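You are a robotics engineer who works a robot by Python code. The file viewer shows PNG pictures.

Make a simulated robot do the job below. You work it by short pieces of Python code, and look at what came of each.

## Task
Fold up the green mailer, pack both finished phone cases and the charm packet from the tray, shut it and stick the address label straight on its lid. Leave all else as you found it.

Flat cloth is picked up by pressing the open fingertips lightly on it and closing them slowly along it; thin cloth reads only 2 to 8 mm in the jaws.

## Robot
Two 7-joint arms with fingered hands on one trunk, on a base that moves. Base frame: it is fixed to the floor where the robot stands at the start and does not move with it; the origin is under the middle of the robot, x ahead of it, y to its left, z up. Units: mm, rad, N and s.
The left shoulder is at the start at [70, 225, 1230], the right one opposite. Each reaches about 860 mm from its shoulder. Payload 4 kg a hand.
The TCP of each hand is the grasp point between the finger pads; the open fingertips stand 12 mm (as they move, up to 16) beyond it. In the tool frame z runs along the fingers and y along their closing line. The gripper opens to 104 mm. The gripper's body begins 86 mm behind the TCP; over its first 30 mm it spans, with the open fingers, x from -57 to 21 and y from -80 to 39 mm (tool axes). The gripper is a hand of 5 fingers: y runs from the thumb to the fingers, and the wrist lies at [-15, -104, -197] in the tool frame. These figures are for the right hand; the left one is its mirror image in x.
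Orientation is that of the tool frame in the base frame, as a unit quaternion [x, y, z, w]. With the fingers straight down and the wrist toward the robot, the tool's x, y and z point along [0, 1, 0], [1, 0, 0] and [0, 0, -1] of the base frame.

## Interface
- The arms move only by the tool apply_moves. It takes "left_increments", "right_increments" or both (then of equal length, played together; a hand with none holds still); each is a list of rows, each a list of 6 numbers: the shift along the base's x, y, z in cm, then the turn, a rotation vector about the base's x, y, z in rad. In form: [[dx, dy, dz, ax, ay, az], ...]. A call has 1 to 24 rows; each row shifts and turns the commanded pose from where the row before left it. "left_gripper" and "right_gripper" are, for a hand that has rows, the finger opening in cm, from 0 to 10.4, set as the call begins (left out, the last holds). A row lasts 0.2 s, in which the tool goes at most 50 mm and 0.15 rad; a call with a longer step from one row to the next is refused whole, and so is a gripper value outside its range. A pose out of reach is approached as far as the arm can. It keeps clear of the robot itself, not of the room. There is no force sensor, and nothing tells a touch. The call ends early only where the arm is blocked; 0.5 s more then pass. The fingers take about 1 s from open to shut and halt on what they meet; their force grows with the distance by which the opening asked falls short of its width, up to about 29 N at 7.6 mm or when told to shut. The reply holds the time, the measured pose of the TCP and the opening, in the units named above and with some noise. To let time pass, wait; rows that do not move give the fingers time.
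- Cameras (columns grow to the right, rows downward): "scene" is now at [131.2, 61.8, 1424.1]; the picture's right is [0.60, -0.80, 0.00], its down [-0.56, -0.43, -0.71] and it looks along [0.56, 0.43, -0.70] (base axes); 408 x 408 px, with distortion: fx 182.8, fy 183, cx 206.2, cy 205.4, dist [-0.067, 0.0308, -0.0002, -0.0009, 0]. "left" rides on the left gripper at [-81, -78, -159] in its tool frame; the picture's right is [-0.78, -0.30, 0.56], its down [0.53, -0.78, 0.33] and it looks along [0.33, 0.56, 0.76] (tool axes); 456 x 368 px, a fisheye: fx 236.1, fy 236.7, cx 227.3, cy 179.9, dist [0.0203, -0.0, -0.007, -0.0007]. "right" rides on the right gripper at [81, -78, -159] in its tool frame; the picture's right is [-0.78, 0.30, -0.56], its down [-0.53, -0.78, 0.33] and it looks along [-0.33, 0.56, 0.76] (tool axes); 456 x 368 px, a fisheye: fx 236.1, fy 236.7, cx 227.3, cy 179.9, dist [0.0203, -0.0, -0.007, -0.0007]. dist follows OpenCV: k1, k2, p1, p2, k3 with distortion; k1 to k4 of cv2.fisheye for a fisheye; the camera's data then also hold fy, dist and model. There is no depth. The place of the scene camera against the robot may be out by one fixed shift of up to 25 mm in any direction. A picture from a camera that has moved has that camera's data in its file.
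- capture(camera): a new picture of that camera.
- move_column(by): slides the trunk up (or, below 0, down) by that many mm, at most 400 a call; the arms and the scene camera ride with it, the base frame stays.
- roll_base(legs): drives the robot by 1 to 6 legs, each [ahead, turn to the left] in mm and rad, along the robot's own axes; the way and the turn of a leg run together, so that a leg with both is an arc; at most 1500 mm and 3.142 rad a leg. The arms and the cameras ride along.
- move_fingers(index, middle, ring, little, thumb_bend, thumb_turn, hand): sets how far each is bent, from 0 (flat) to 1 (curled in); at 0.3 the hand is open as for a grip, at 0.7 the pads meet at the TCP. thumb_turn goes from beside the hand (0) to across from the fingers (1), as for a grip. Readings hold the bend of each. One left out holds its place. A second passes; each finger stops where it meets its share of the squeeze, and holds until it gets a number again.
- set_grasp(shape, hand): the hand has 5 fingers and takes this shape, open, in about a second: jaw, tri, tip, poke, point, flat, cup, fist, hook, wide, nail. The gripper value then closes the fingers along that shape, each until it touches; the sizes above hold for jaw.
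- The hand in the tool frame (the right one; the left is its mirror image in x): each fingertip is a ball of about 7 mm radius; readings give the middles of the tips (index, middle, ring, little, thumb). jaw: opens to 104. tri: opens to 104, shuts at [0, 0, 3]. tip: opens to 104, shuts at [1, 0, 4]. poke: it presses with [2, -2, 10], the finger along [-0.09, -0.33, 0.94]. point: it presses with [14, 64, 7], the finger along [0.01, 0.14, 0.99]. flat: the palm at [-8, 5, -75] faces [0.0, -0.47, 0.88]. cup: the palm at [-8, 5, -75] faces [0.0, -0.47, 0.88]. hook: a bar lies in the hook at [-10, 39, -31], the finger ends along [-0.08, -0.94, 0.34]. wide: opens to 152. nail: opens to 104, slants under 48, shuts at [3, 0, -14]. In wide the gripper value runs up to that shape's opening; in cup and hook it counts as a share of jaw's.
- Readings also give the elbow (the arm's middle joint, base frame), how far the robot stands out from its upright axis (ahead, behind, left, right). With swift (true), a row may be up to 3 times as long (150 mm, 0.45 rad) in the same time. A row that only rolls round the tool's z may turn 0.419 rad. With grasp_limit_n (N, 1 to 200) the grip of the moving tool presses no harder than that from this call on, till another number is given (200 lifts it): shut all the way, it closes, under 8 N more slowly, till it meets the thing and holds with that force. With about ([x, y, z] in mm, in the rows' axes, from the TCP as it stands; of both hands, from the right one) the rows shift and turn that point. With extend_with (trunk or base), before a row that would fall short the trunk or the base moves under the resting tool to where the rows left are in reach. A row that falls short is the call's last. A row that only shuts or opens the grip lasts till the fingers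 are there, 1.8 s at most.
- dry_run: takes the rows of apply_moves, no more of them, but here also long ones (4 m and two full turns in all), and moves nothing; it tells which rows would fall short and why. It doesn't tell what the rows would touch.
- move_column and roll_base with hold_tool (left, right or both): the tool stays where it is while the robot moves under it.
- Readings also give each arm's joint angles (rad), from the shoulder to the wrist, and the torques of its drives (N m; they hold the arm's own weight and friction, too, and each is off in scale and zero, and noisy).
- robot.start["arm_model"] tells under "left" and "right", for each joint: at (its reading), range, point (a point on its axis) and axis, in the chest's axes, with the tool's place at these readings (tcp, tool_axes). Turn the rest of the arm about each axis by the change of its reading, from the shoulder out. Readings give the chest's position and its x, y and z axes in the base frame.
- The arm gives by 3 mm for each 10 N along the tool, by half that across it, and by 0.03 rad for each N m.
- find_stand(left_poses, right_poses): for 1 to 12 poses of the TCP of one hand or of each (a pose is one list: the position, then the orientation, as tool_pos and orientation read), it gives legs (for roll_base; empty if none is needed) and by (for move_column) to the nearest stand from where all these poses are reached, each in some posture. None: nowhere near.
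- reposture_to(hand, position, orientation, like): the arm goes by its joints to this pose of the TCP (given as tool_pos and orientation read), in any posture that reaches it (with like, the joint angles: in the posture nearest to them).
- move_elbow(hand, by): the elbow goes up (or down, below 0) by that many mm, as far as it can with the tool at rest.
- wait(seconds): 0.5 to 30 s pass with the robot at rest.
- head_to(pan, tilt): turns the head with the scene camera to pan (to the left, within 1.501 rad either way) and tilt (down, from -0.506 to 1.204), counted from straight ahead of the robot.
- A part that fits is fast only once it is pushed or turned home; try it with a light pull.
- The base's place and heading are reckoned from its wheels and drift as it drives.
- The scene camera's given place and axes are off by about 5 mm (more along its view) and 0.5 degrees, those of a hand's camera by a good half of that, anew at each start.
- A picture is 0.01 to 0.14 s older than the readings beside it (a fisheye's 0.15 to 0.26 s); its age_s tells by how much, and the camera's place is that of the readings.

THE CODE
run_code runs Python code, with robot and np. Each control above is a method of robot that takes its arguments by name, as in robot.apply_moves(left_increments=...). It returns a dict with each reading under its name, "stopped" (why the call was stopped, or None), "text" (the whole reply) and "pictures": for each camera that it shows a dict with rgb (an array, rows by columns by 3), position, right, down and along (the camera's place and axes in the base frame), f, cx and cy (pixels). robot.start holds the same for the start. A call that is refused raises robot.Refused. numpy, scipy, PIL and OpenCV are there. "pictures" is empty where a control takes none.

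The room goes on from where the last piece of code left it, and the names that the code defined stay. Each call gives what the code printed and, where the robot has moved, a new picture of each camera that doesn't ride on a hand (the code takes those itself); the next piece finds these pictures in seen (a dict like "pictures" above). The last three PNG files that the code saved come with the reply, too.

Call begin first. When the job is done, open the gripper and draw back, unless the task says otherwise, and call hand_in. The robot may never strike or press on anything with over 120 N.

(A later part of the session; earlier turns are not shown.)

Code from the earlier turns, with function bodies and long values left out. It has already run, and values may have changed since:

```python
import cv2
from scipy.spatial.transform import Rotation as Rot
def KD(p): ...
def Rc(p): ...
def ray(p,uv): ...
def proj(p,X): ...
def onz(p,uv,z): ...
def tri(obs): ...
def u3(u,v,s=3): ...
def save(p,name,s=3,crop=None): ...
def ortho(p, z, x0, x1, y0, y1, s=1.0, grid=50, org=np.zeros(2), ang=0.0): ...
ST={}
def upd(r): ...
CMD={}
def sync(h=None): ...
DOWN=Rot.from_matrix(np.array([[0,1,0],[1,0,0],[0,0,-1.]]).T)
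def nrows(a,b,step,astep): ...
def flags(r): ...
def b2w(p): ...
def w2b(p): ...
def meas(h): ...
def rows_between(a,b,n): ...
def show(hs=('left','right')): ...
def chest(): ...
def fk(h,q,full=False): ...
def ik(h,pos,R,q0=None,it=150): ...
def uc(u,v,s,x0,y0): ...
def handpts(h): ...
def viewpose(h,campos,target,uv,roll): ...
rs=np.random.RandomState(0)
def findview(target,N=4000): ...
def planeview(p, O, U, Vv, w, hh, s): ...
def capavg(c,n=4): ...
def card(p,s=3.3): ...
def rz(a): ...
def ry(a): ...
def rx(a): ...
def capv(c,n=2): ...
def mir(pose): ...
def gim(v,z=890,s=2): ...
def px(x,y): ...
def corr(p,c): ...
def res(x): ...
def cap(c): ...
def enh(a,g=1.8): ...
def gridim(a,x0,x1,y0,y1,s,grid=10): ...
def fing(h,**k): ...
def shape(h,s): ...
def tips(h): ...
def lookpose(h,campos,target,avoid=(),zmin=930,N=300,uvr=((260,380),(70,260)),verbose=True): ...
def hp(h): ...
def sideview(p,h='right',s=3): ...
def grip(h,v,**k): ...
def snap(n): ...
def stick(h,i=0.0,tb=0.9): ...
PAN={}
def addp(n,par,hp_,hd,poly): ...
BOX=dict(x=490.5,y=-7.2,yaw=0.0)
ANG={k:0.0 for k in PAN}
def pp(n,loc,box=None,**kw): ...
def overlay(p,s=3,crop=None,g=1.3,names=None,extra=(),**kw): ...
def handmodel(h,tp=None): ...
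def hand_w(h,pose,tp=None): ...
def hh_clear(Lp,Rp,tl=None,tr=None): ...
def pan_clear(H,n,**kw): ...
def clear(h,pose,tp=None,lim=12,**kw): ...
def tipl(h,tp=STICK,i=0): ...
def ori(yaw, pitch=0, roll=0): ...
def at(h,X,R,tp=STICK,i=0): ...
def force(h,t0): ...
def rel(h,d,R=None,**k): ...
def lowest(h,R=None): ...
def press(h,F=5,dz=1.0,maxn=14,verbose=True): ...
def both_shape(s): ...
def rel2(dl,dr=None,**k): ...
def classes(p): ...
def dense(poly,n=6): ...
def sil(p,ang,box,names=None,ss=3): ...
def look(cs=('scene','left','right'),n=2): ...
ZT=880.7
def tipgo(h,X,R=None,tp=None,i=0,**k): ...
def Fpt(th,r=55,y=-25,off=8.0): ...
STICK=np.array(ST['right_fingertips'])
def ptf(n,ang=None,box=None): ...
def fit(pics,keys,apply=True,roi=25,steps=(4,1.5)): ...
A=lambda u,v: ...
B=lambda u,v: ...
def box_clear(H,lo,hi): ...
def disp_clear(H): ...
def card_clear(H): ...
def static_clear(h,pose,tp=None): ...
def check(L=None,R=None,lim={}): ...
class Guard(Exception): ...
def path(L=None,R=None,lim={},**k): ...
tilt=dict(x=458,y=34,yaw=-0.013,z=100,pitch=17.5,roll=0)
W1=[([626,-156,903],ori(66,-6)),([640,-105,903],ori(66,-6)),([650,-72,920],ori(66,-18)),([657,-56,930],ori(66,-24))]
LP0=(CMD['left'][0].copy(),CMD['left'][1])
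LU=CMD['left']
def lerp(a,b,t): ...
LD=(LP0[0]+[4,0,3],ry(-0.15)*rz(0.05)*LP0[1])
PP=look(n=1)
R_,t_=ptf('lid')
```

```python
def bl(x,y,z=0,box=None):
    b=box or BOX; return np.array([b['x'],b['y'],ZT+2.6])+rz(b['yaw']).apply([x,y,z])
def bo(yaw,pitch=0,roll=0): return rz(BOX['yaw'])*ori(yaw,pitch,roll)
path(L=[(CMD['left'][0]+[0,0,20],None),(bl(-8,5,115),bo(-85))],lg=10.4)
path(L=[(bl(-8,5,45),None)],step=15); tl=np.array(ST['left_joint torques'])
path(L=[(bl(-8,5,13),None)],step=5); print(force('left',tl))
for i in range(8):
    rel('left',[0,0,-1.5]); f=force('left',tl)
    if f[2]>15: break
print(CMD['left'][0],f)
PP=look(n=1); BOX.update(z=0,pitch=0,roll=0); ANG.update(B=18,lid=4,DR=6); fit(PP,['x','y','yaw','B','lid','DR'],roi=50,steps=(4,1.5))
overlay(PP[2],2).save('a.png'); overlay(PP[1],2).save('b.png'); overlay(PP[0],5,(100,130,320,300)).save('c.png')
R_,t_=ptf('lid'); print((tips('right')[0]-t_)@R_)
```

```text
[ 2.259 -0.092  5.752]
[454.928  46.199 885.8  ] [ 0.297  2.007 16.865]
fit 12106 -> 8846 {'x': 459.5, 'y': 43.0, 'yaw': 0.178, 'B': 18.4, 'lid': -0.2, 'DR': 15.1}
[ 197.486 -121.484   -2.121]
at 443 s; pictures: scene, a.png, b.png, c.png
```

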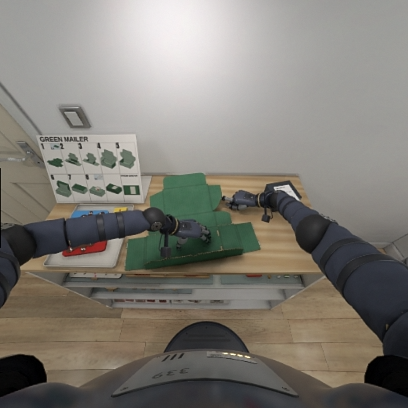

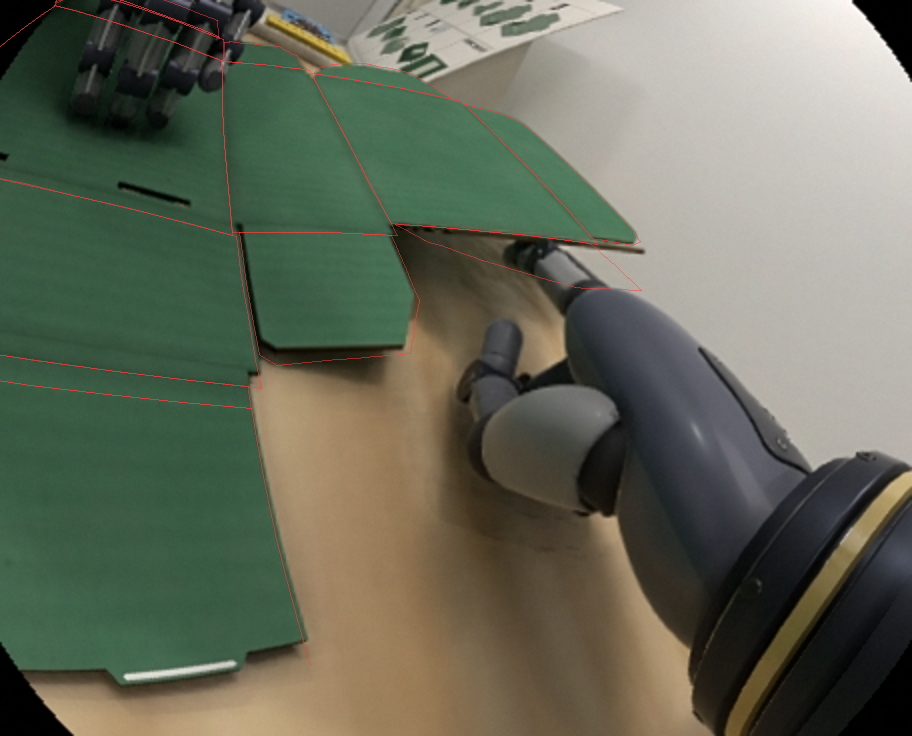

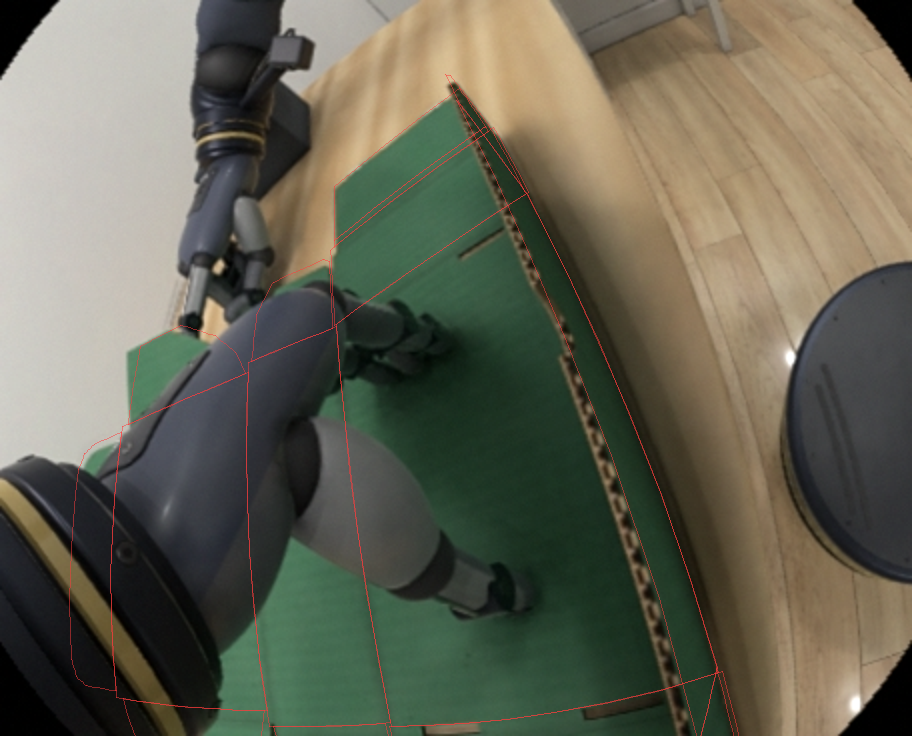

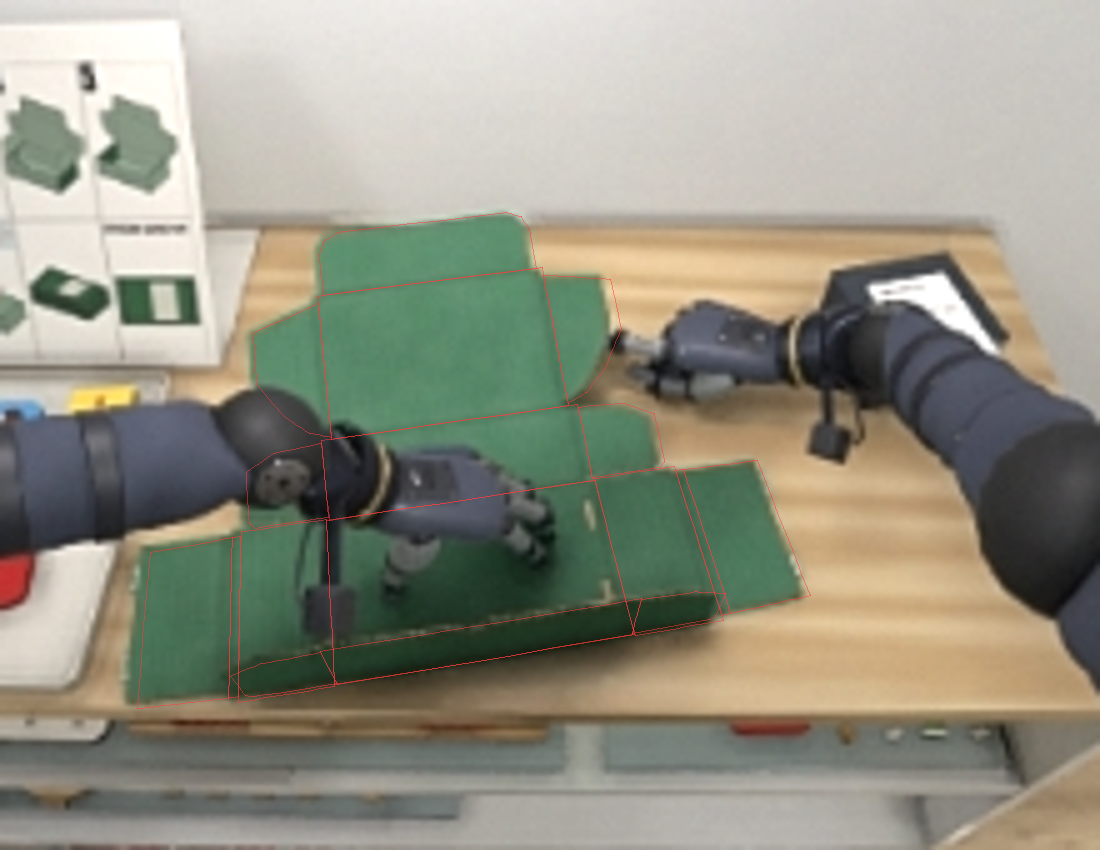

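```python
def projc(p,X):
    if p['model']!='fisheye': return proj(p,X)
    c=(np.array(X,float).reshape(-1,3)-p['position'])@Rc(p); K,D=KD(p)
    r=np.hypot(c[:,0],c[:,1]); th=np.arctan2(r,c[:,2]); t=np.minimum(th,1.25)
    td=th*(1+D[0]*t**2+D[1]*t**4+D[2]*t**6+D[3]*t**8); s=td/np.maximum(r,1e-9)
    return np.stack([K[0,0]*c[:,0]*s+K[0,2],K[1,1]*c[:,1]*s+K[1,2]],1)
for n in PAN: PAN[n]['dense']=dense(PAN[n]['poly'],10)
def sil(p,ang,box,names=None,ss=3):
    H,W=p['rgb'].shape[:2]; m=np.zeros((H*ss,W*ss),np.uint8)
    for n in (names or PAN):
        R,t=ptf(n,ang,box); X=PAN[n]['dense']@R.T+t; side=np.sign((p['position']-t)@R[:,2])
        for o in(1.3,-1.3):
            uv=np.clip(projc(p,X+R[:,2]*o),-3000,3000)
            if o*side>0: cv2.fillPoly(m,[np.round(((uv+.5)*ss-.5)*16).astype(np.int32)],255,cv2.LINE_8,4)
    return cv2.resize(m,(W,H),interpolation=cv2.INTER_AREA)/255.
ANG.update(DR=28); fit(PP,['x','y','yaw','B','lid','DR'],roi=50,steps=(4,1.5))
overlay(PP[2],2).save('a.png'); overlay(PP[1],2).save('b.png')
R_,t_=ptf('lid'); print((tips('right')[0]-t_)@R_)
def Bpt(th,lid=5): return pp('lid',[188,-92,-9],B=th,lid=lid)
ARC=[(22,62,-22),(32,66,-18),(45,72,-14),(60,78,-10),(75,82,-8),(88,84,-8)]
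for th,yw,pt in ARC:
    ps=at('right',Bpt(th),bo(yw,pt),STICK); q,e,ea,pts=ik('right',*ps)
    print(th,Bpt(th).round(),round(static_clear('right',ps)['disp']),clear('right',ps,B=th,lid=5,DR=35),clear('left',CMD['left'],B=th,lid=5),round(hh_clear(CMD['left'],ps)),q,round(e,1))
```

```text
fit 6472 -> 3914 {'x': 459.8, 'y': 48.1, 'yaw': 0.175, 'B': 16.5, 'lid': 1.8, 'DR': 31.9}
[ 196.753 -125.894    0.271]
22 [655. -11. 923.] 27 {'lid': (-2.8, 8), 'DR': (-6.8, 4), 'table': (3.8, 22)} {'base': (-7.3, 9), 'table': (-6.5, 24)} 131 [ 0.916  0.071 -0.319  0.155  1.524 -1.09  -1.902] 0.0
32 [646. -12. 942.] 57 {'lid': (-2.9, 8), 'DR': (-7.3, 4)} {'base': (-7.3, 9), 'table': (-6.5, 24)} 127 [ 0.842  0.169 -0.542  0.487  1.562 -1.122 -1.65 ] 0.0
45 [630. -15. 963.] 91 {'lid': (-2.2, 8), 'DR': (-4.9, 4)} {'base': (-7.3, 9), 'table': (-6.5, 24)} 117 [ 0.876  0.235 -0.686  0.618  1.585 -1.194 -1.55 ] 0.0
60 [606. -19. 983.] 122 {'lid': (-0.6, 8), 'DR': (-1.3, 7)} {'base': (-7.3, 9), 'table': (-6.5, 24)} 102 [ 0.911  0.316 -0.829  0.774  1.627 -1.251 -1.464] 0.0
75 [579. -24. 996.] 141 {'lid': (1.3, 8), 'DR': (1.3, 8)} {'base': (-7.3, 9), 'table': (-6.5, 24)} 85 [ 0.913  0.404 -0.917  0.944  1.666 -1.27  -1.397] 0.0
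88 [ 552.  -29. 1001.] 146 {'lid': (2.8, 8), 'DR': (2.8, 8)} {'base': (-7.3, 9), 'table': (-6.5, 24)} 72 [ 0.883  0.476 -0.942  1.081  1.69  -1.266 -1.359] 0.0
at 443 s; pictures: a.png, b.png
```

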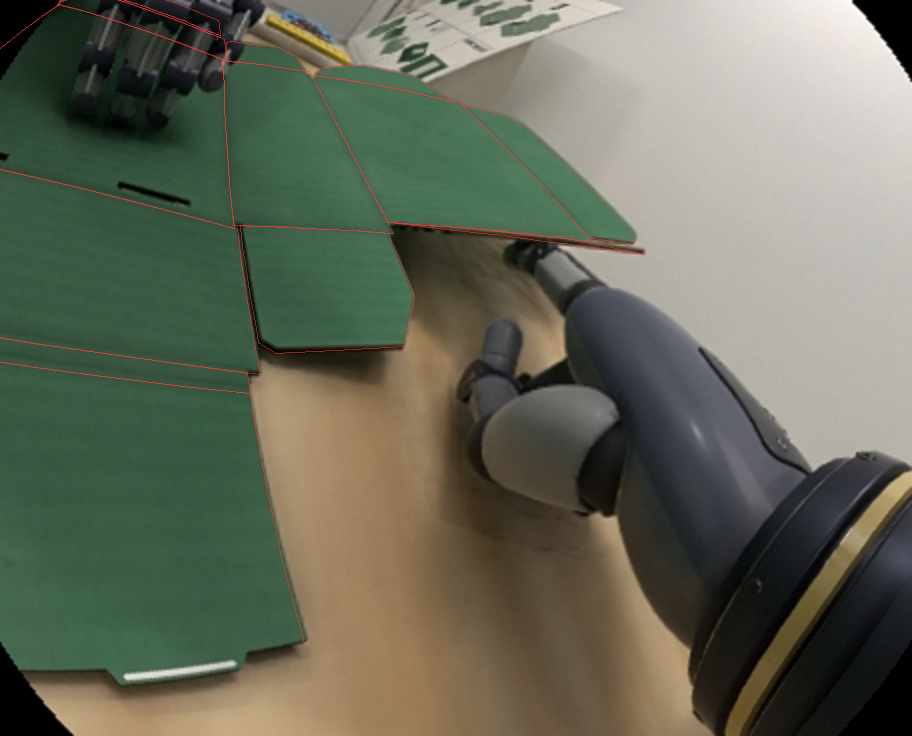

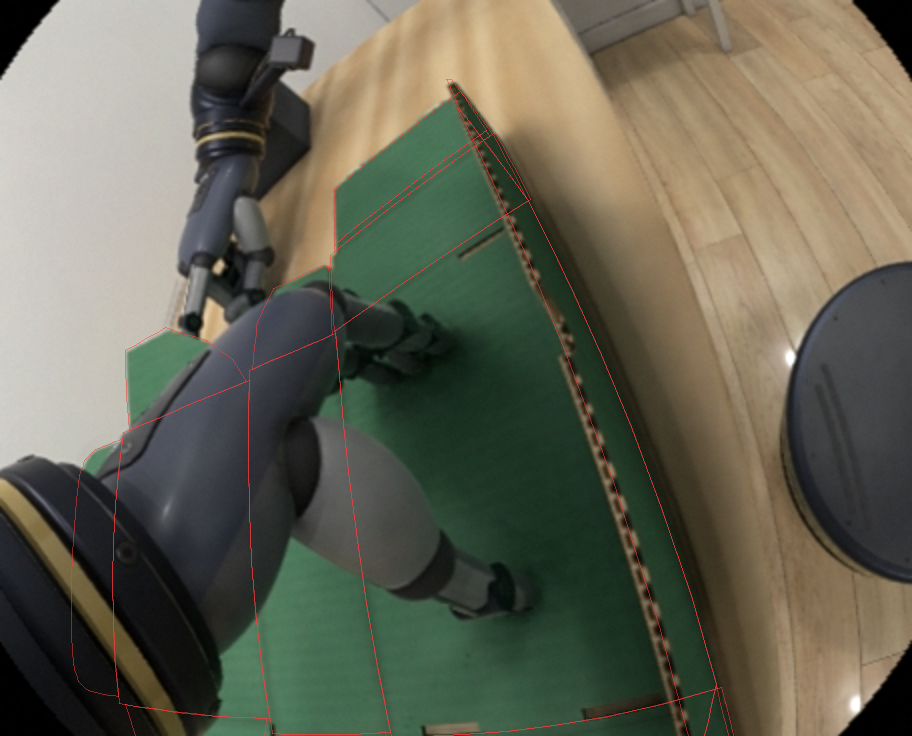

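```python
tr=np.array(ST['right_joint torques'])
ARC=[(24,60,-22,-112),(32,64,-19,-100),(45,72,-14,-92),(60,78,-10,-90),(75,82,-8,-90),(86,84,-8,-90)]
for th,yw,pt,y in ARC:
    X=pp('lid',[186,y,-9],B=th,lid=5)
    path(R=[at('right',X,bo(yw,pt),STICK)],step=8,astep=0.05); print(th,(tips('right')[0]-X).round(1),ST['right_fingertips'][0],force('right',tr).round(1),force('left',tl).round(1))
PP=look(n=1); ANG.update(B=82,lid=10,DR=20); fit(PP,['x','y','yaw','B','lid','DR'],roi=50,steps=(4,1.5))
overlay(PP[2],2).save('a.png'); overlay(PP[1],2).save('b.png'); overlay(PP[0],5,(100,110,320,300)).save('c.png')
```

```text
24 [  3.7  -2.  -11.6] [10.0, 93.7, -21.7] [ 1.4 -2.1  1.1] [-1.1  3.7 17.7]
32 [  6.2  -5.  -15.5] [7.9, 92.9, -21.2] [ 0.5 -4.1  0.8] [-1.1  2.4 16.4]
45 [  5.2  -7.  -16.3] [8.2, 92.1, -21.0] [ 0.9 -3.8 -1. ] [ 0.7  0.9 16.2]
60 [  6.4  -3.8 -13.6] [8.3, 92.7, -21.1] [-0.6 -3.5 -0.6] [ 0.5  0.6 16.5]
75 [  5.4  -4.1 -12.6] [8.9, 93.8, -22.3] [-1.3 -0.8 -1.7] [-0.4  1.7 16.4]
86 [  4.4  -1.8 -11.8] [9.1, 93.7, -22.8] [-1.1  0.9 -2.2] [ 0.4  1.5 15.4]
fit 11757 -> 4510 {'x': 455.3, 'y': 50.5, 'yaw': 0.243, 'B': 84.7, 'lid': 5.0, 'DR': 26.7}
at 456 s; pictures: scene, a.png, b.png, c.png
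```

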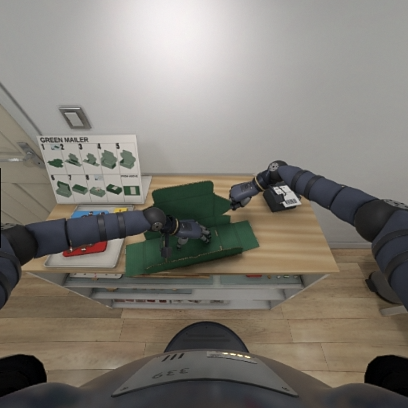

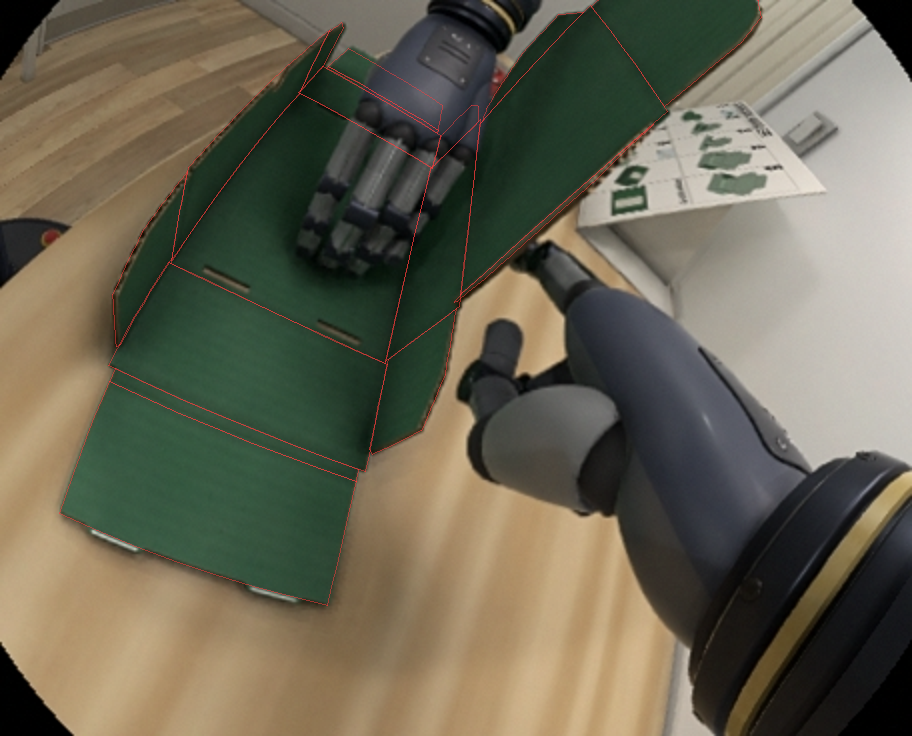

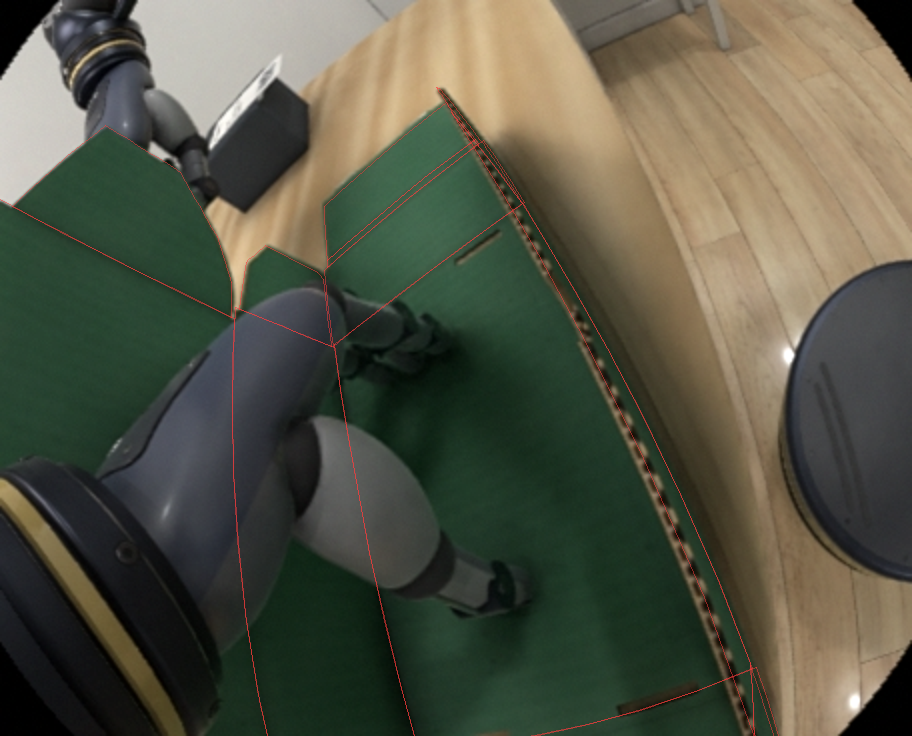

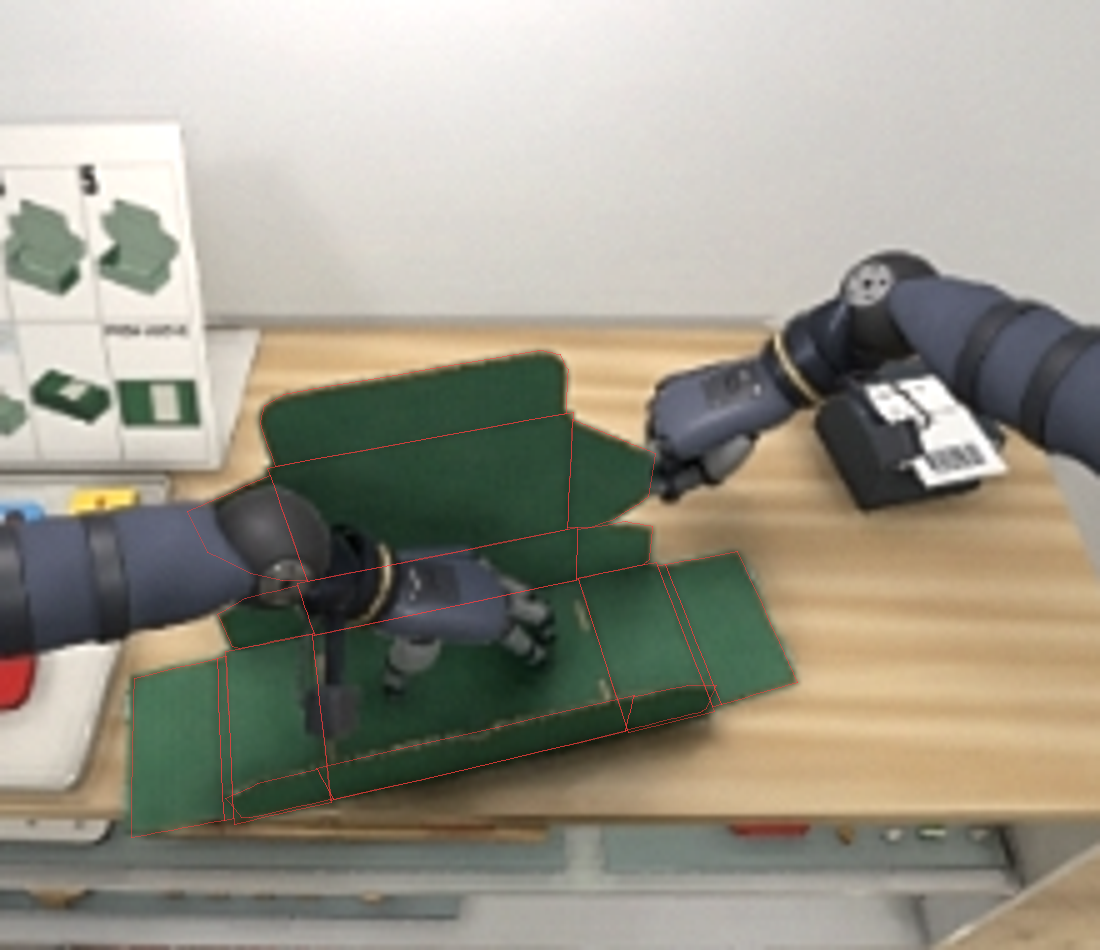

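```python
show(); 
X=tips('right')[0]
tipgo('right',CMD['right'][0]+CMD['right'][1].apply(STICK[0])+rz(BOX['yaw']).apply([25,0,-3]),step=8)
tipgo('right',CMD['right'][0]+CMD['right'][1].apply(STICK[0])+rz(BOX['yaw']).apply([30,-20,-10]),step=8)
show(['right']); print(ST['right_fingertips'][0],ST['trunk travel left (down, up)'])
tipgo('right',CMD['right'][0]+CMD['right'][1].apply(STICK[0])+rz(BOX['yaw']).apply([0,-70,20]),step=15)
show(['right'])
PP=look(n=1); ANG.update(B=62,lid=0,DR=12); fit(PP,['x','y','yaw','B','lid','DR'],roi=50,steps=(4,1.5))
overlay(PP[2],2).save('a.png'); overlay(PP[1],2).save('b.png')
```

```text
left pos [457.2  46.5 893. ] err [2.2 0.3 7.2] rerr [-0.022 -0.013  0.003] open 93.9 q [0.96, 0.644, -1.602, 1.639, 1.243, -0.576, -0.335] elb [ 294.  404. 1199.]
right pos [ 574.3 -116.9  951.8] err [-0.8 -0.5 -8.9] rerr [-0.014  0.025  0.004] open 44.6 q [1.107, 0.503, -1.435, 0.99, 2.094, -1.082, -1.461] elb [ 340. -369. 1229.]
right pos [ 631.8 -122.2  939.1] err [-1.4  0.3 -8.6] rerr [-0.013  0.023  0.008] open 44.9 q [1.169, 0.101, -1.347, 0.14, 2.135, -1.354, -1.847] elb [ 374. -241. 1238.]
[11.8, 95.5, -25.0] [-855.0, 85.0]
!! ['right hand out of reach, approached as far as the arm can: row 2 (row 2: joint 4 at its end (1 is at the shoulder); short by 15.0 mm and 0.0 rad)']
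Traceback (most recent call last):
  File "code60", line 7, in <module>
    tipgo('right',CMD['right'][0]+CMD['right'][1].apply(STICK[0])+rz(BOX['yaw']).apply([0,-70,20]),step=15)
    ~~~~~^^^^^^^^^^^^^^^^^^^^^^^^^^^^^^^^^^^^^^^^^^^^^^^^^^^^^^^^^^^^^^^^^^^^^^^^^^^^^^^^^^^^^^^^^^^^^^^^^^
  File "code34", line 5, in tipgo
    return path(**{h[0].upper():[at(h,x,R,tp,i) for x in np.array(X,float).reshape(-1,3)]},**k)
  File "code47", line 36, in path
    if ok is False: raise Guard('move ended short')
                    ^^^^^^^^^^^^^^^^^^^^^^^^^^^^^^^
Guard: move ended short
at 463 s; pictures: scene
```

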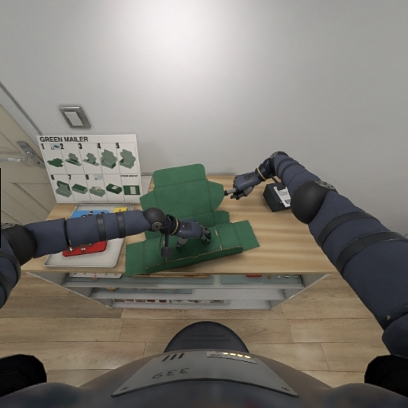

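```python
def resync(hs=('left','right'),n=4):
    acc={h:[] for h in hs}
    for _ in range(n):
        upd(robot.apply_moves(**{h+'_increments':[[0]*6] for h in hs}))
        for h in hs: acc[h].append(meas(h))
    for h in hs:
        P=np.mean([a[0] for a in acc[h]],0); R=Rot.concatenate([a[1] for a in acc[h]]).mean()
        d=np.linalg.norm(P-CMD[h][0]); 
        if d>2.5: print('resync',h,(P-CMD[h][0]).round(1))
        CMD[h]=(P,R)
path(R=[(CMD['right'][0]+[-35,-55,45],rz(-0.2)*CMD['right'][1])],step=15)
path(R=[([500,-260,1100],ori(45,0))])
rel('left',[0,0,15],step=8); rel('left',[-10,0,100]); path(L=[([420,230,1110],ori(-40))])
upd(robot.move_column(by=-90)); resync(); show()
PP=look(n=1); ANG.update(B=62,lid=0,DR=12); fit(PP,['x','y','yaw','B','lid','DR'],roi=50,steps=(4,1.5))
overlay(PP[2]).save('a.png'); overlay(PP[1]).save('b.png')
```

```text
resync left [  1.2   3.3 -90.6]
resync right [ -1.3  -0.6 -89.3]
left pos [ 421.2  233.4 1019.4] err [ 0.  0. -0.] rerr [0. 0. 0.] open 104.0 q [1.187, 1.384, -1.367, 2.29, 1.243, -0.866, 0.276] elb [ 147.  544. 1248.]
right pos [ 498.8 -260.6 1010.7] err [ 0.  -0.1 -0. ] rerr [-0.001  0.    -0.   ] open 44.9 q [1.367, 1.241, -1.539, 1.967, 1.487, -0.806, -0.07] elb [ 193. -533. 1246.]
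fit 3401 -> 1298 {'x': 454.7, 'y': 51.5, 'yaw': 0.239, 'B': 57.2, 'lid': -1.5, 'DR': 25.4}
at 477 s; pictures: scene, a.png, b.png
```

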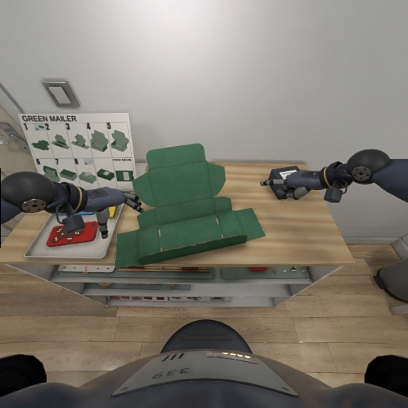

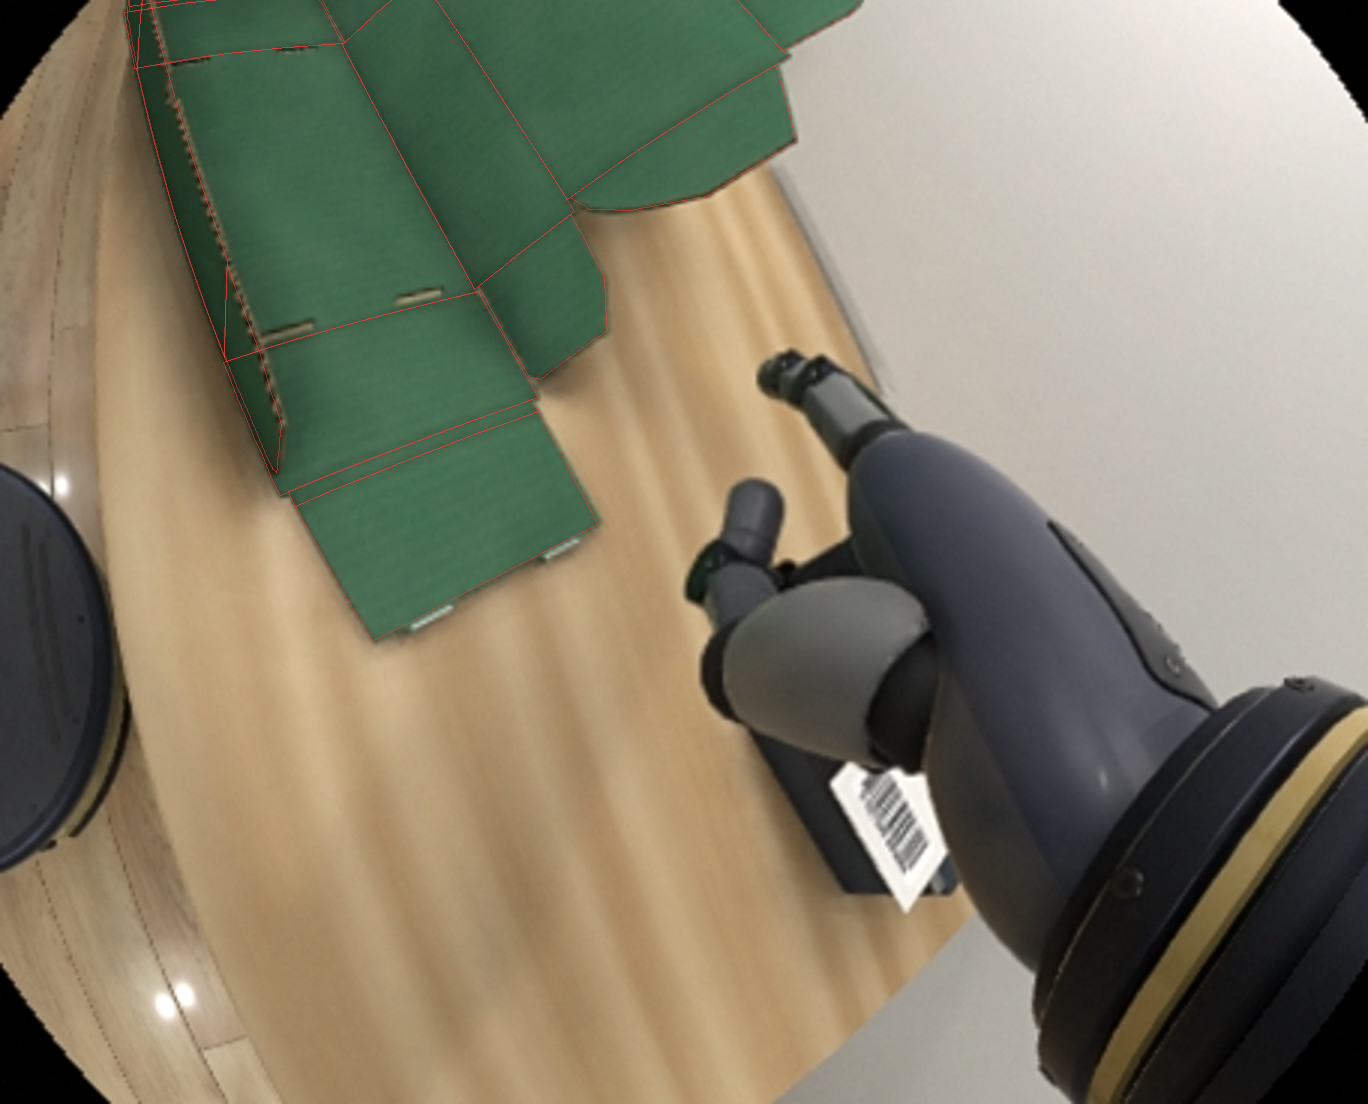

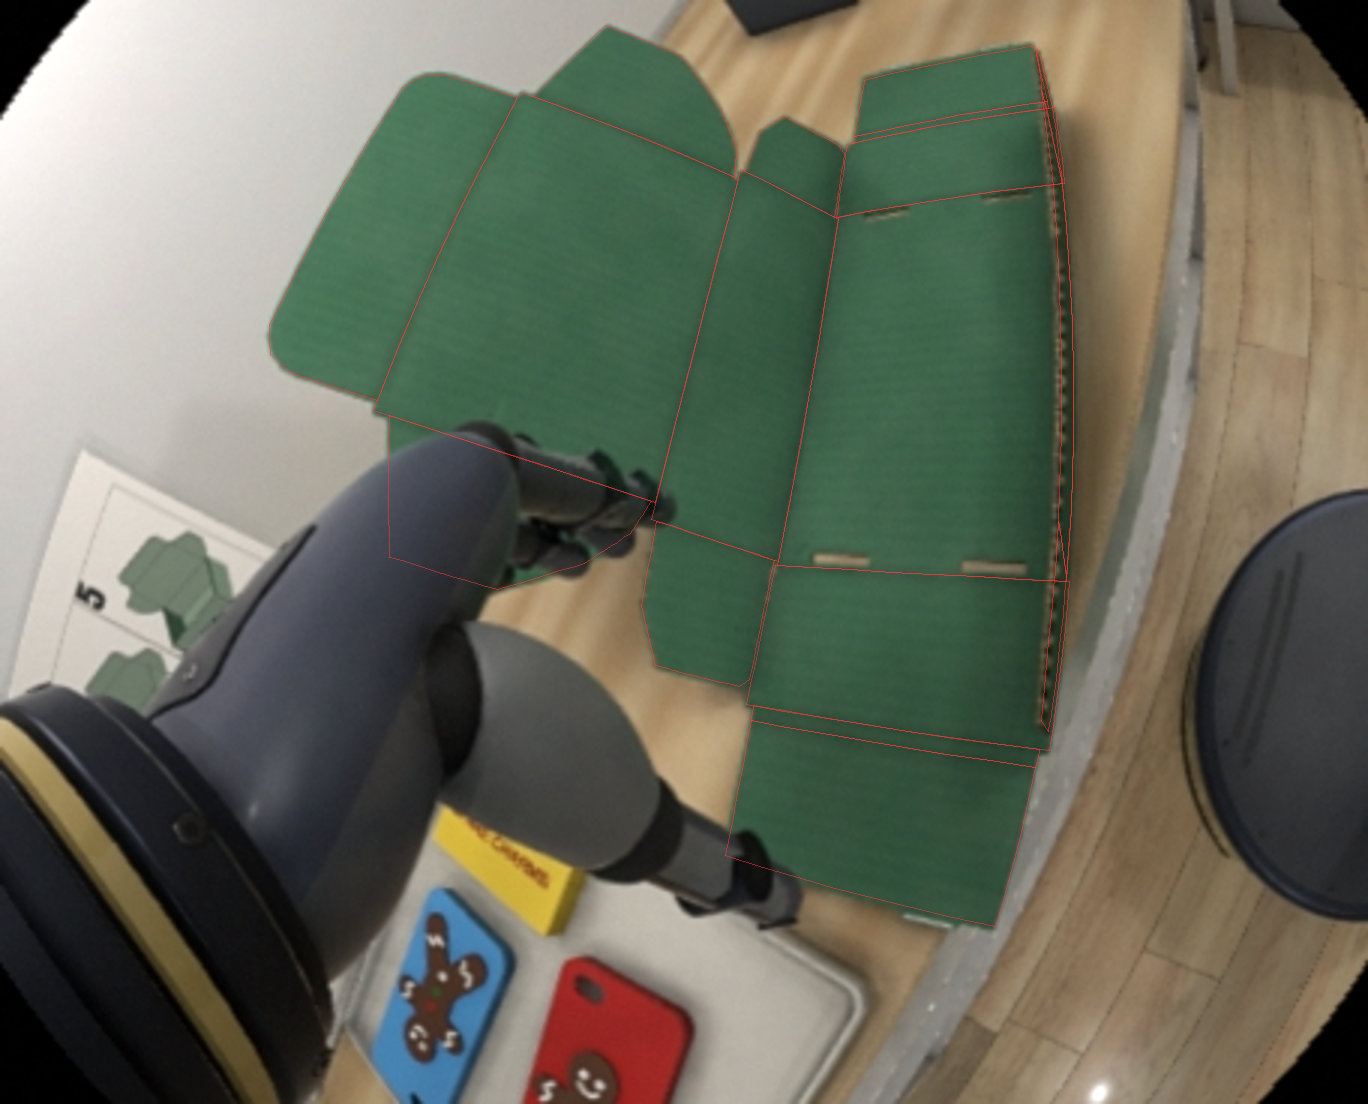

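```python
POKE=np.array([[2.2,0.9,3.1],[-9.4,-3.5,-47.3],[-25.3,-6.8,-54.6],[-37.3,-9.0,-62.3],[6.0,-3.0,-41.0]])
POINT=np.array([[14.1,63.0,-0.8],[-10.5,-6.8,-57.4],[-24.6,-10.1,-62.8],[-36.6,-9.9,-67.0],[16.9,30.0,-26.7]])
def side(h,tp): return tp*([1,1,1] if h=='right' else [-1,1,1])
def polydist(Q,poly):
    a=poly; b=np.roll(poly,-1,0); d=b-a; t=np.clip(((Q[:,None]-a)*d).sum(2)/(d*d).sum(1),0,1); e=Q[:,None]-a-t[...,None]*d
    dist=np.sqrt((e*e).sum(2)).min(1); cr=d[:,0]*(Q[:,None,1]-a[:,1])-d[:,1]*(Q[:,None,0]-a[:,0])
    return np.where((cr>=0).all(1)|(cr<=0).all(1),0,dist)
def frames(box=None,**kw): return {n:ptf(n,{**ANG,**kw},box) for n in PAN}
def minclear(H,FR,skip={}):
    best=(1e9,None,None)
    for n,(R,t) in FR.items():
        Q=(H[:,:3]-t)@R; c=np.hypot(polydist(Q[:,:2],PAN[n]['poly'][:,:2]),Q[:,2])-H[:,3]-1.3
        if n in skip: c[skip[n]]=99
        i=c.argmin()
        if c[i]<best[0]: best=(c[i],n,int(i))
    return best
def posed(M,pose): return np.c_[pose[0]+pose[1].apply(M[:,:3]),M[:,3]]
def static_min(H,skip=None):
    Ht=H if skip is None else np.delete(H,skip,0)
    return min(disp_clear(H),card_clear(H),box_clear(H,[365,325,800],[672,612,ZT+32]),box_clear(Ht,[354,-490,0],[870,712,ZT]),(858-H[:,0]-H[:,3]).min())
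B0=dict(x=465,y=10,yaw=0.0)
FR=frames(B0,B=124,lid=5,DR=25)
M=handmodel('left',side('left',POKE)); out=[]
for i in range(5000):
    yw,pt,rl=rs.uniform(-120,10),rs.uniform(-60,10),rs.uniform(-50,50); x,y=rs.uniform(-40,20),rs.uniform(-20,80)
    ps=at('left',bl(x,y,7,B0),ori(yw,pt,rl),POKE); H=posed(M,ps)
    c=minclear(H,FR,{'base':[7,8,9]}); fd=ps[1].apply([0.09,-0.33,0.94])
    out.append((min(c[0],12)+10*(-fd[2])+x*0.05-abs(y)*0.03,round(c[0],1),c[1:],np.round([yw,pt,rl,x,y]),round(np.degrees(np.arccos(-fd[2])))))
out.sort(key=lambda a:-a[0])
for o in out[:12]: print(o[1:])
```

```text
code62:29: RuntimeWarning: invalid value encountered in arccos
  out.append((min(c[0],12)+10*(-fd[2])+x*0.05-abs(y)*0.03,round(c[0],1),c[1:],np.round([yw,pt,rl,x,y]),round(np.degrees(np.arccos(-fd[2])))))
Traceback (most recent call last):
  File "code62", line 29, in <module>
    out.append((min(c[0],12)+10*(-fd[2])+x*0.05-abs(y)*0.03,round(c[0],1),c[1:],np.round([yw,pt,rl,x,y]),round(np.degrees(np.arccos(-fd[2])))))
                                                                                                         ~~~~~^^^^^^^^^^^^^^^^^^^^^^^^^^^^^^^
ValueError: cannot convert float NaN to integer
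at 477 s; pictures: none, as the robot has not moved
```

```python
out=[]
for i in range(5000):
    yw,pt,rl=rs.uniform(-120,10),rs.uniform(-60,10),rs.uniform(-50,50); x,y=rs.uniform(-40,20),rs.uniform(-20,80)
    ps=at('left',bl(x,y,7,B0),ori(yw,pt,rl),POKE); H=posed(M,ps)
    c=minclear(H,FR,{'base':[7,8,9]}); fd=ps[1].apply([0.09,-0.33,0.935])
    out.append((min(c[0],12)+10*(-fd[2])+x*0.05-abs(y)*0.03,round(c[0],1),c[1:],np.round([yw,pt,rl,x,y]),round(np.degrees(np.arccos(min(1,-fd[2]))))))
out.sort(key=lambda a:-a[0])
for o in out[:10]: print(o[1:])
print('pusher')
for nm,tp in(('poke',POKE),('point',POINT)):
  M=handmodel('right',tp)
  for th in(57,90,122):
    FR=frames(B0,B=th,lid=3,DR=25); X=pp('B',[69+60,-70,-8.5],box=B0,B=th); n=FR['B'][0][:,2]; out=[]
    for i in range(2500):
        yw,pt,rl=rs.uniform(20,150),rs.uniform(-60,30),rs.uniform(-20,100)
        R=rz(np.radians(yw))*ry(np.radians(pt))*rx(np.radians(rl))*DOWN; ps=at('right',X,R,tp); H=posed(M,ps)
        if static_min(H)<6: continue
        c=minclear(H,FR,{'B':[8,9],'lid':[9]}); f=R.inv().apply(n)
        out.append((min(c[0],6)-8*abs(f[0]),round(c[0],1),c[1:],np.round([yw,pt,rl]),f.round(2),ps))
    out.sort(key=lambda a:-a[0]); k=0
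    for o in out[:40]:
        q,e,ea,pts=ik('right',*o[5])
        if e<1 and ea<.01: print(nm,th,o[1:5],q); k+=1
        if k>2: break
```

```text
(np.float64(-3.1), ('lid', 26), array([ -3., -24., -11.,  -5.,  -1.]), 9)
(np.float64(-3.5), ('lid', 10), array([ -5., -25., -19.,  -4.,  -3.]), 15)
(np.float64(1.3), ('DL', 42), array([-46., -36., -37., -40.,  66.]), 33)
(np.float64(-4.0), ('F', 64), array([ -6., -29.,  -2.,   1.,  -7.]), 11)
(np.float64(0.9), ('DL', 58), array([-108.,  -33.,   41.,   -8.,   68.]), 44)
(np.float64(-4.3), ('F', 64), array([  9., -26.,  -5.,  -3.,  -1.]), 9)
(np.float64(-5.0), ('lid', 10), array([  7., -22., -15.,  -3.,   4.]), 11)
(np.float64(-4.9), ('F', 63), array([  2., -37.,  16.,  12.,   6.]), 26)
(np.float64(-2.7), ('DL', 26), array([-19., -29., -21., -10.,  67.]), 18)
(np.float64(-2.0), ('FL', 65), array([-11., -21., -27., -16.,  74.]), 21)
pusher
poke 90 (np.float64(7.1), ('lid', 70), array([29., 28., 49.]), array([ 0.  , -0.77,  0.64])) [ 0.957  0.503 -1.04   1.216  1.678 -1.234  0.431]
poke 90 (np.float64(6.4), ('DR', 70), array([35., 17., 67.]), array([ 0.01, -0.78,  0.62])) [ 0.734  0.415 -0.683  1.09   1.771 -1.297  0.136]
poke 90 (np.float64(11.7), ('lid', 8), array([48., 27., 68.]), array([-0.01, -0.6 ,  0.8 ])) [ 0.974  0.286 -0.894  0.705  1.857 -1.538  0.029]
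poke 122 (np.float64(12.2), ('lid', 8), array([74., -7., 58.]), array([ 0.  , -0.29,  0.96])) [ 1.027  0.127 -0.851  0.393  1.92  -1.796 -0.849]
poke 122 (np.float64(12.4), ('lid', 8), array([54., 10., 49.]), array([-0.  , -0.39,  0.92])) [ 0.903  0.455 -0.968  1.149  1.809 -1.353 -0.175]
poke 122 (np.float64(12.3), ('lid', 8), array([44., 16., 41.]), array([ 0.01, -0.44,  0.9 ])) [ 0.946  0.546 -1.079  1.353  1.675 -1.21   0.113]
point 90 (np.float64(7.1), ('BR', 22), array([65., 25., 75.]), array([ 0.07, -0.38,  0.92])) [ 1.102  0.179 -0.935  0.288  1.875 -1.89  -0.317]
point 122 (np.float64(11.1), ('lid', 8), array([56., 27., 46.]), array([-0.01, -0.19,  0.98])) [ 1.085  0.584 -1.232  1.261  1.872 -1.444  0.017]
point 122 (np.float64(11.3), ('lid', 8), array([59., 26., 47.]), array([ 0.01, -0.15,  0.99])) [ 1.101  0.549 -1.245  1.187  1.9   -1.488 -0.061]
point 122 (np.float64(11.8), ('lid', 8), array([72.,  9., 56.]), array([-0.01, -0.17,  0.98])) [ 1.02   0.387 -1.093  0.778  2.006 -1.691 -0.569]
at 477 s; pictures: none, as the robot has not moved
```

```python
B0=dict(x=465,y=10,yaw=-0.15)
JAW=np.array([[5.7,58.0,2.7],[-11.4,59.4,4.1],[-28.2,59.6,-0.5],[-42.6,57.3,-18.6],[0.4,-58.4,1.8]])
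FR=frames(B0,B=125,lid=8,DR=25)
for pt in(0,5,10):
    ps=at('left',bl(-12,-55,7,B0),rz(B0['yaw'])*ori(0,pt),JAW,1); H=hand_w('left',ps,side('left',JAW))
    print(pt,minclear(H,FR,{'base':[8,9,23,24,38,39]}),ik('left',*ps)[:2])
M=handmodel('right',POKE); FRs={th:frames(B0,B=th,lid=2,DR=25) for th in(60,75,90,122)}
out=[]
for i in range(2500):
    yw,pt,rl=rs.uniform(10,90),rs.uniform(-10,40),rs.uniform(30,100); R=rz(B0['yaw'])*ori(yw,pt,rl); cs=[]
    for th,FR in FRs.items():
        ps=at('right',pp('B',[69+60,-85,-8.5],box=B0,B=th),R,POKE); H=posed(M,ps)
        cs.append(min(static_min(H)-3,minclear(H,FR,{'B':[8,9],'lid':[8,9]})[0]+(12 if th==60 else 4 if th==75 else 0)))
        if cs[-1]<-3: break
    else:
        f=R.inv().apply(FRs[122]['B'][0][:,2]); out.append((min(min(cs),5)-8*abs(f[0])+3*f[2],np.round(cs,1),np.round([yw,pt,rl]),f.round(2),R))
out.sort(key=lambda a:-a[0]); print(len(out))
for o in out[:10]:
    print(o[1:4],[ (lambda z:(z[0][3].round(2),z[0][5].round(2),round(z[1],1)))(ik('right',*at('right',pp('B',[69+60,-85,-8.5],box=B0,B=th),o[4],POKE))) for th in(55,122)])
```

```text
0 (np.float64(11.409719350744677), 'T', 73) (array([ 0.836,  0.283, -1.544,  2.057,  0.206, -1.685,  1.468]), np.float64(0.02325104665424449))
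5 (np.float64(-6.901072552575296), 'T', 73) (array([ 0.997,  0.276, -1.622,  2.033,  0.425, -1.642,  1.566]), np.float64(0.01975056934852799))
10 (np.float64(-24.33235433176662), 'T', 73) (array([ 1.124,  0.265, -1.676,  1.999,  0.616, -1.576,  1.614]), np.float64(0.015298960448072267))
1174
(array([19.3, 16.7, 12.7, 12.7]), array([75., 11., 56.]), array([-0.  , -0.11,  0.99])) [(np.float64(0.05), np.float64(-1.75), np.float64(16.6)), (np.float64(0.89), np.float64(-1.58), np.float64(0.0))]
(array([ 5.1, 16.7, 12.7, 12.7]), array([80., 24., 57.]), array([-0.01,  0.08,  1.  ])) [(np.float64(0.05), np.float64(-1.81), np.float64(31.7)), (np.float64(0.72), np.float64(-1.68), np.float64(0.0))]
(array([21. , 16.7, 12.7, 12.7]), array([86., -3., 59.]), array([-0.01, -0.09,  1.  ])) [(np.float64(0.11), np.float64(-1.87), np.float64(40.4)), (np.float64(0.51), np.float64(-1.81), np.float64(0.1))]
(array([ 6.3,  9. , 12.7, 12.7]), array([47., 40., 39.]), array([-0.01, -0.1 ,  0.99])) [(np.float64(0.73), np.float64(-1.5), np.float64(0.0)), (np.float64(1.22), np.float64(-1.4), np.float64(0.0))]
(array([20.8, 16.7, 12.7, 12.7]), array([85., 15., 58.]), array([-0.01,  0.07,  1.  ])) [(np.float64(0.05), np.float64(-1.86), np.float64(41.0)), (np.float64(0.6), np.float64(-1.75), np.float64(0.0))]
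(array([20.4, 16.7, 12.7, 12.7]), array([90., -5., 59.]), array([-0.01, -0.05,  1.  ])) [(np.float64(0.09), np.float64(-1.93), np.float64(52.1)), (np.float64(0.29), np.float64(-1.91), np.float64(0.2))]
(array([21.4, 16.7, 12.7, 12.7]), array([82., -3., 58.]), array([-0.01, -0.15,  0.99])) [(np.float64(0.08), np.float64(-1.86), np.float64(36.4)), (np.float64(0.65), np.float64(-1.73), np.float64(0.0))]
(array([19.2, 16.7, 12.7, 12.7]), array([75., 11., 56.]), array([-0.01, -0.12,  0.99])) [(np.float64(0.05), np.float64(-1.75), np.float64(15.2)), (np.float64(0.9), np.float64(-1.57), np.float64(0.0))]
(array([14.5, 16.7, 12.7, 12.7]), array([84., 19., 58.]), array([-0.01,  0.09,  1.  ])) [(np.float64(0.05), np.float64(-1.84), np.float64(38.5)), (np.float64(0.63), np.float64(-1.73), np.float64(0.0))]
(array([ 7. , 11.2, 12.7, 12.7]), array([60., 32., 47.]), array([ 0.01, -0.08,  1.  ])) [(np.float64(0.52), np.float64(-1.58), np.float64(0.0)), (np.float64(1.12), np.float64(-1.45), np.float64(0.0))]
at 477 s; pictures: none, as the robot has not moved
```

```python
def reposition(x,y,yaw,h='left',over=1.3):
    s=1 if h=='left' else -1
    Rl=rz(BOX['yaw']-0.12*s)*ori(0,0); G=pp('F',[-69-27,0,0]); b0=dict(BOX)
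    K=h[0].upper()
    path(**{K:[(np.r_[CMD[h][0][:2],max(CMD[h][0][2],G[2]+95)],None),(G+[0,0,95],Rl)]},**{h[0]+'g':5.0})
    path(**{K:[(G,Rl)]},step=20)
    grip(h,0,grasp_limit_n=12); upd(robot.wait(seconds=0.5)); rel(h,[0,0,2])
    G2=pp('F',[-69-27,0,0],box=dict(x=x,y=y,yaw=yaw))
    dy=yaw-b0['yaw']; ex=np.sign(dy)*min(0.08,abs(dy)*0.6)
    path(**{K:[(G2+[0,0,2],rz(dy+ex)*Rl)]},step=7,astep=0.03); path(**{K:[(G2,rz(dy+ex*0.3)*Rl)]},astep=0.03)
    grip(h,5.0,grasp_limit_n=200); rel(h,[0,0,80],step=20)
    BOX.update(x=x,y=y,yaw=yaw)
reposition(465,10,-0.1)
PP=look(n=1); fit(PP,['x','y','yaw','B','lid','DR'],roi=60,steps=(6,2))
overlay(PP[2],2).save('a.png'); overlay(PP[1]).save('b.png')
```

```text
fit 12612 -> 1240 {'x': 459.9, 'y': 5.4, 'yaw': -0.155, 'B': 53.4, 'lid': 1.1, 'DR': 27.0}
at 492 s; pictures: scene, a.png, b.png
```

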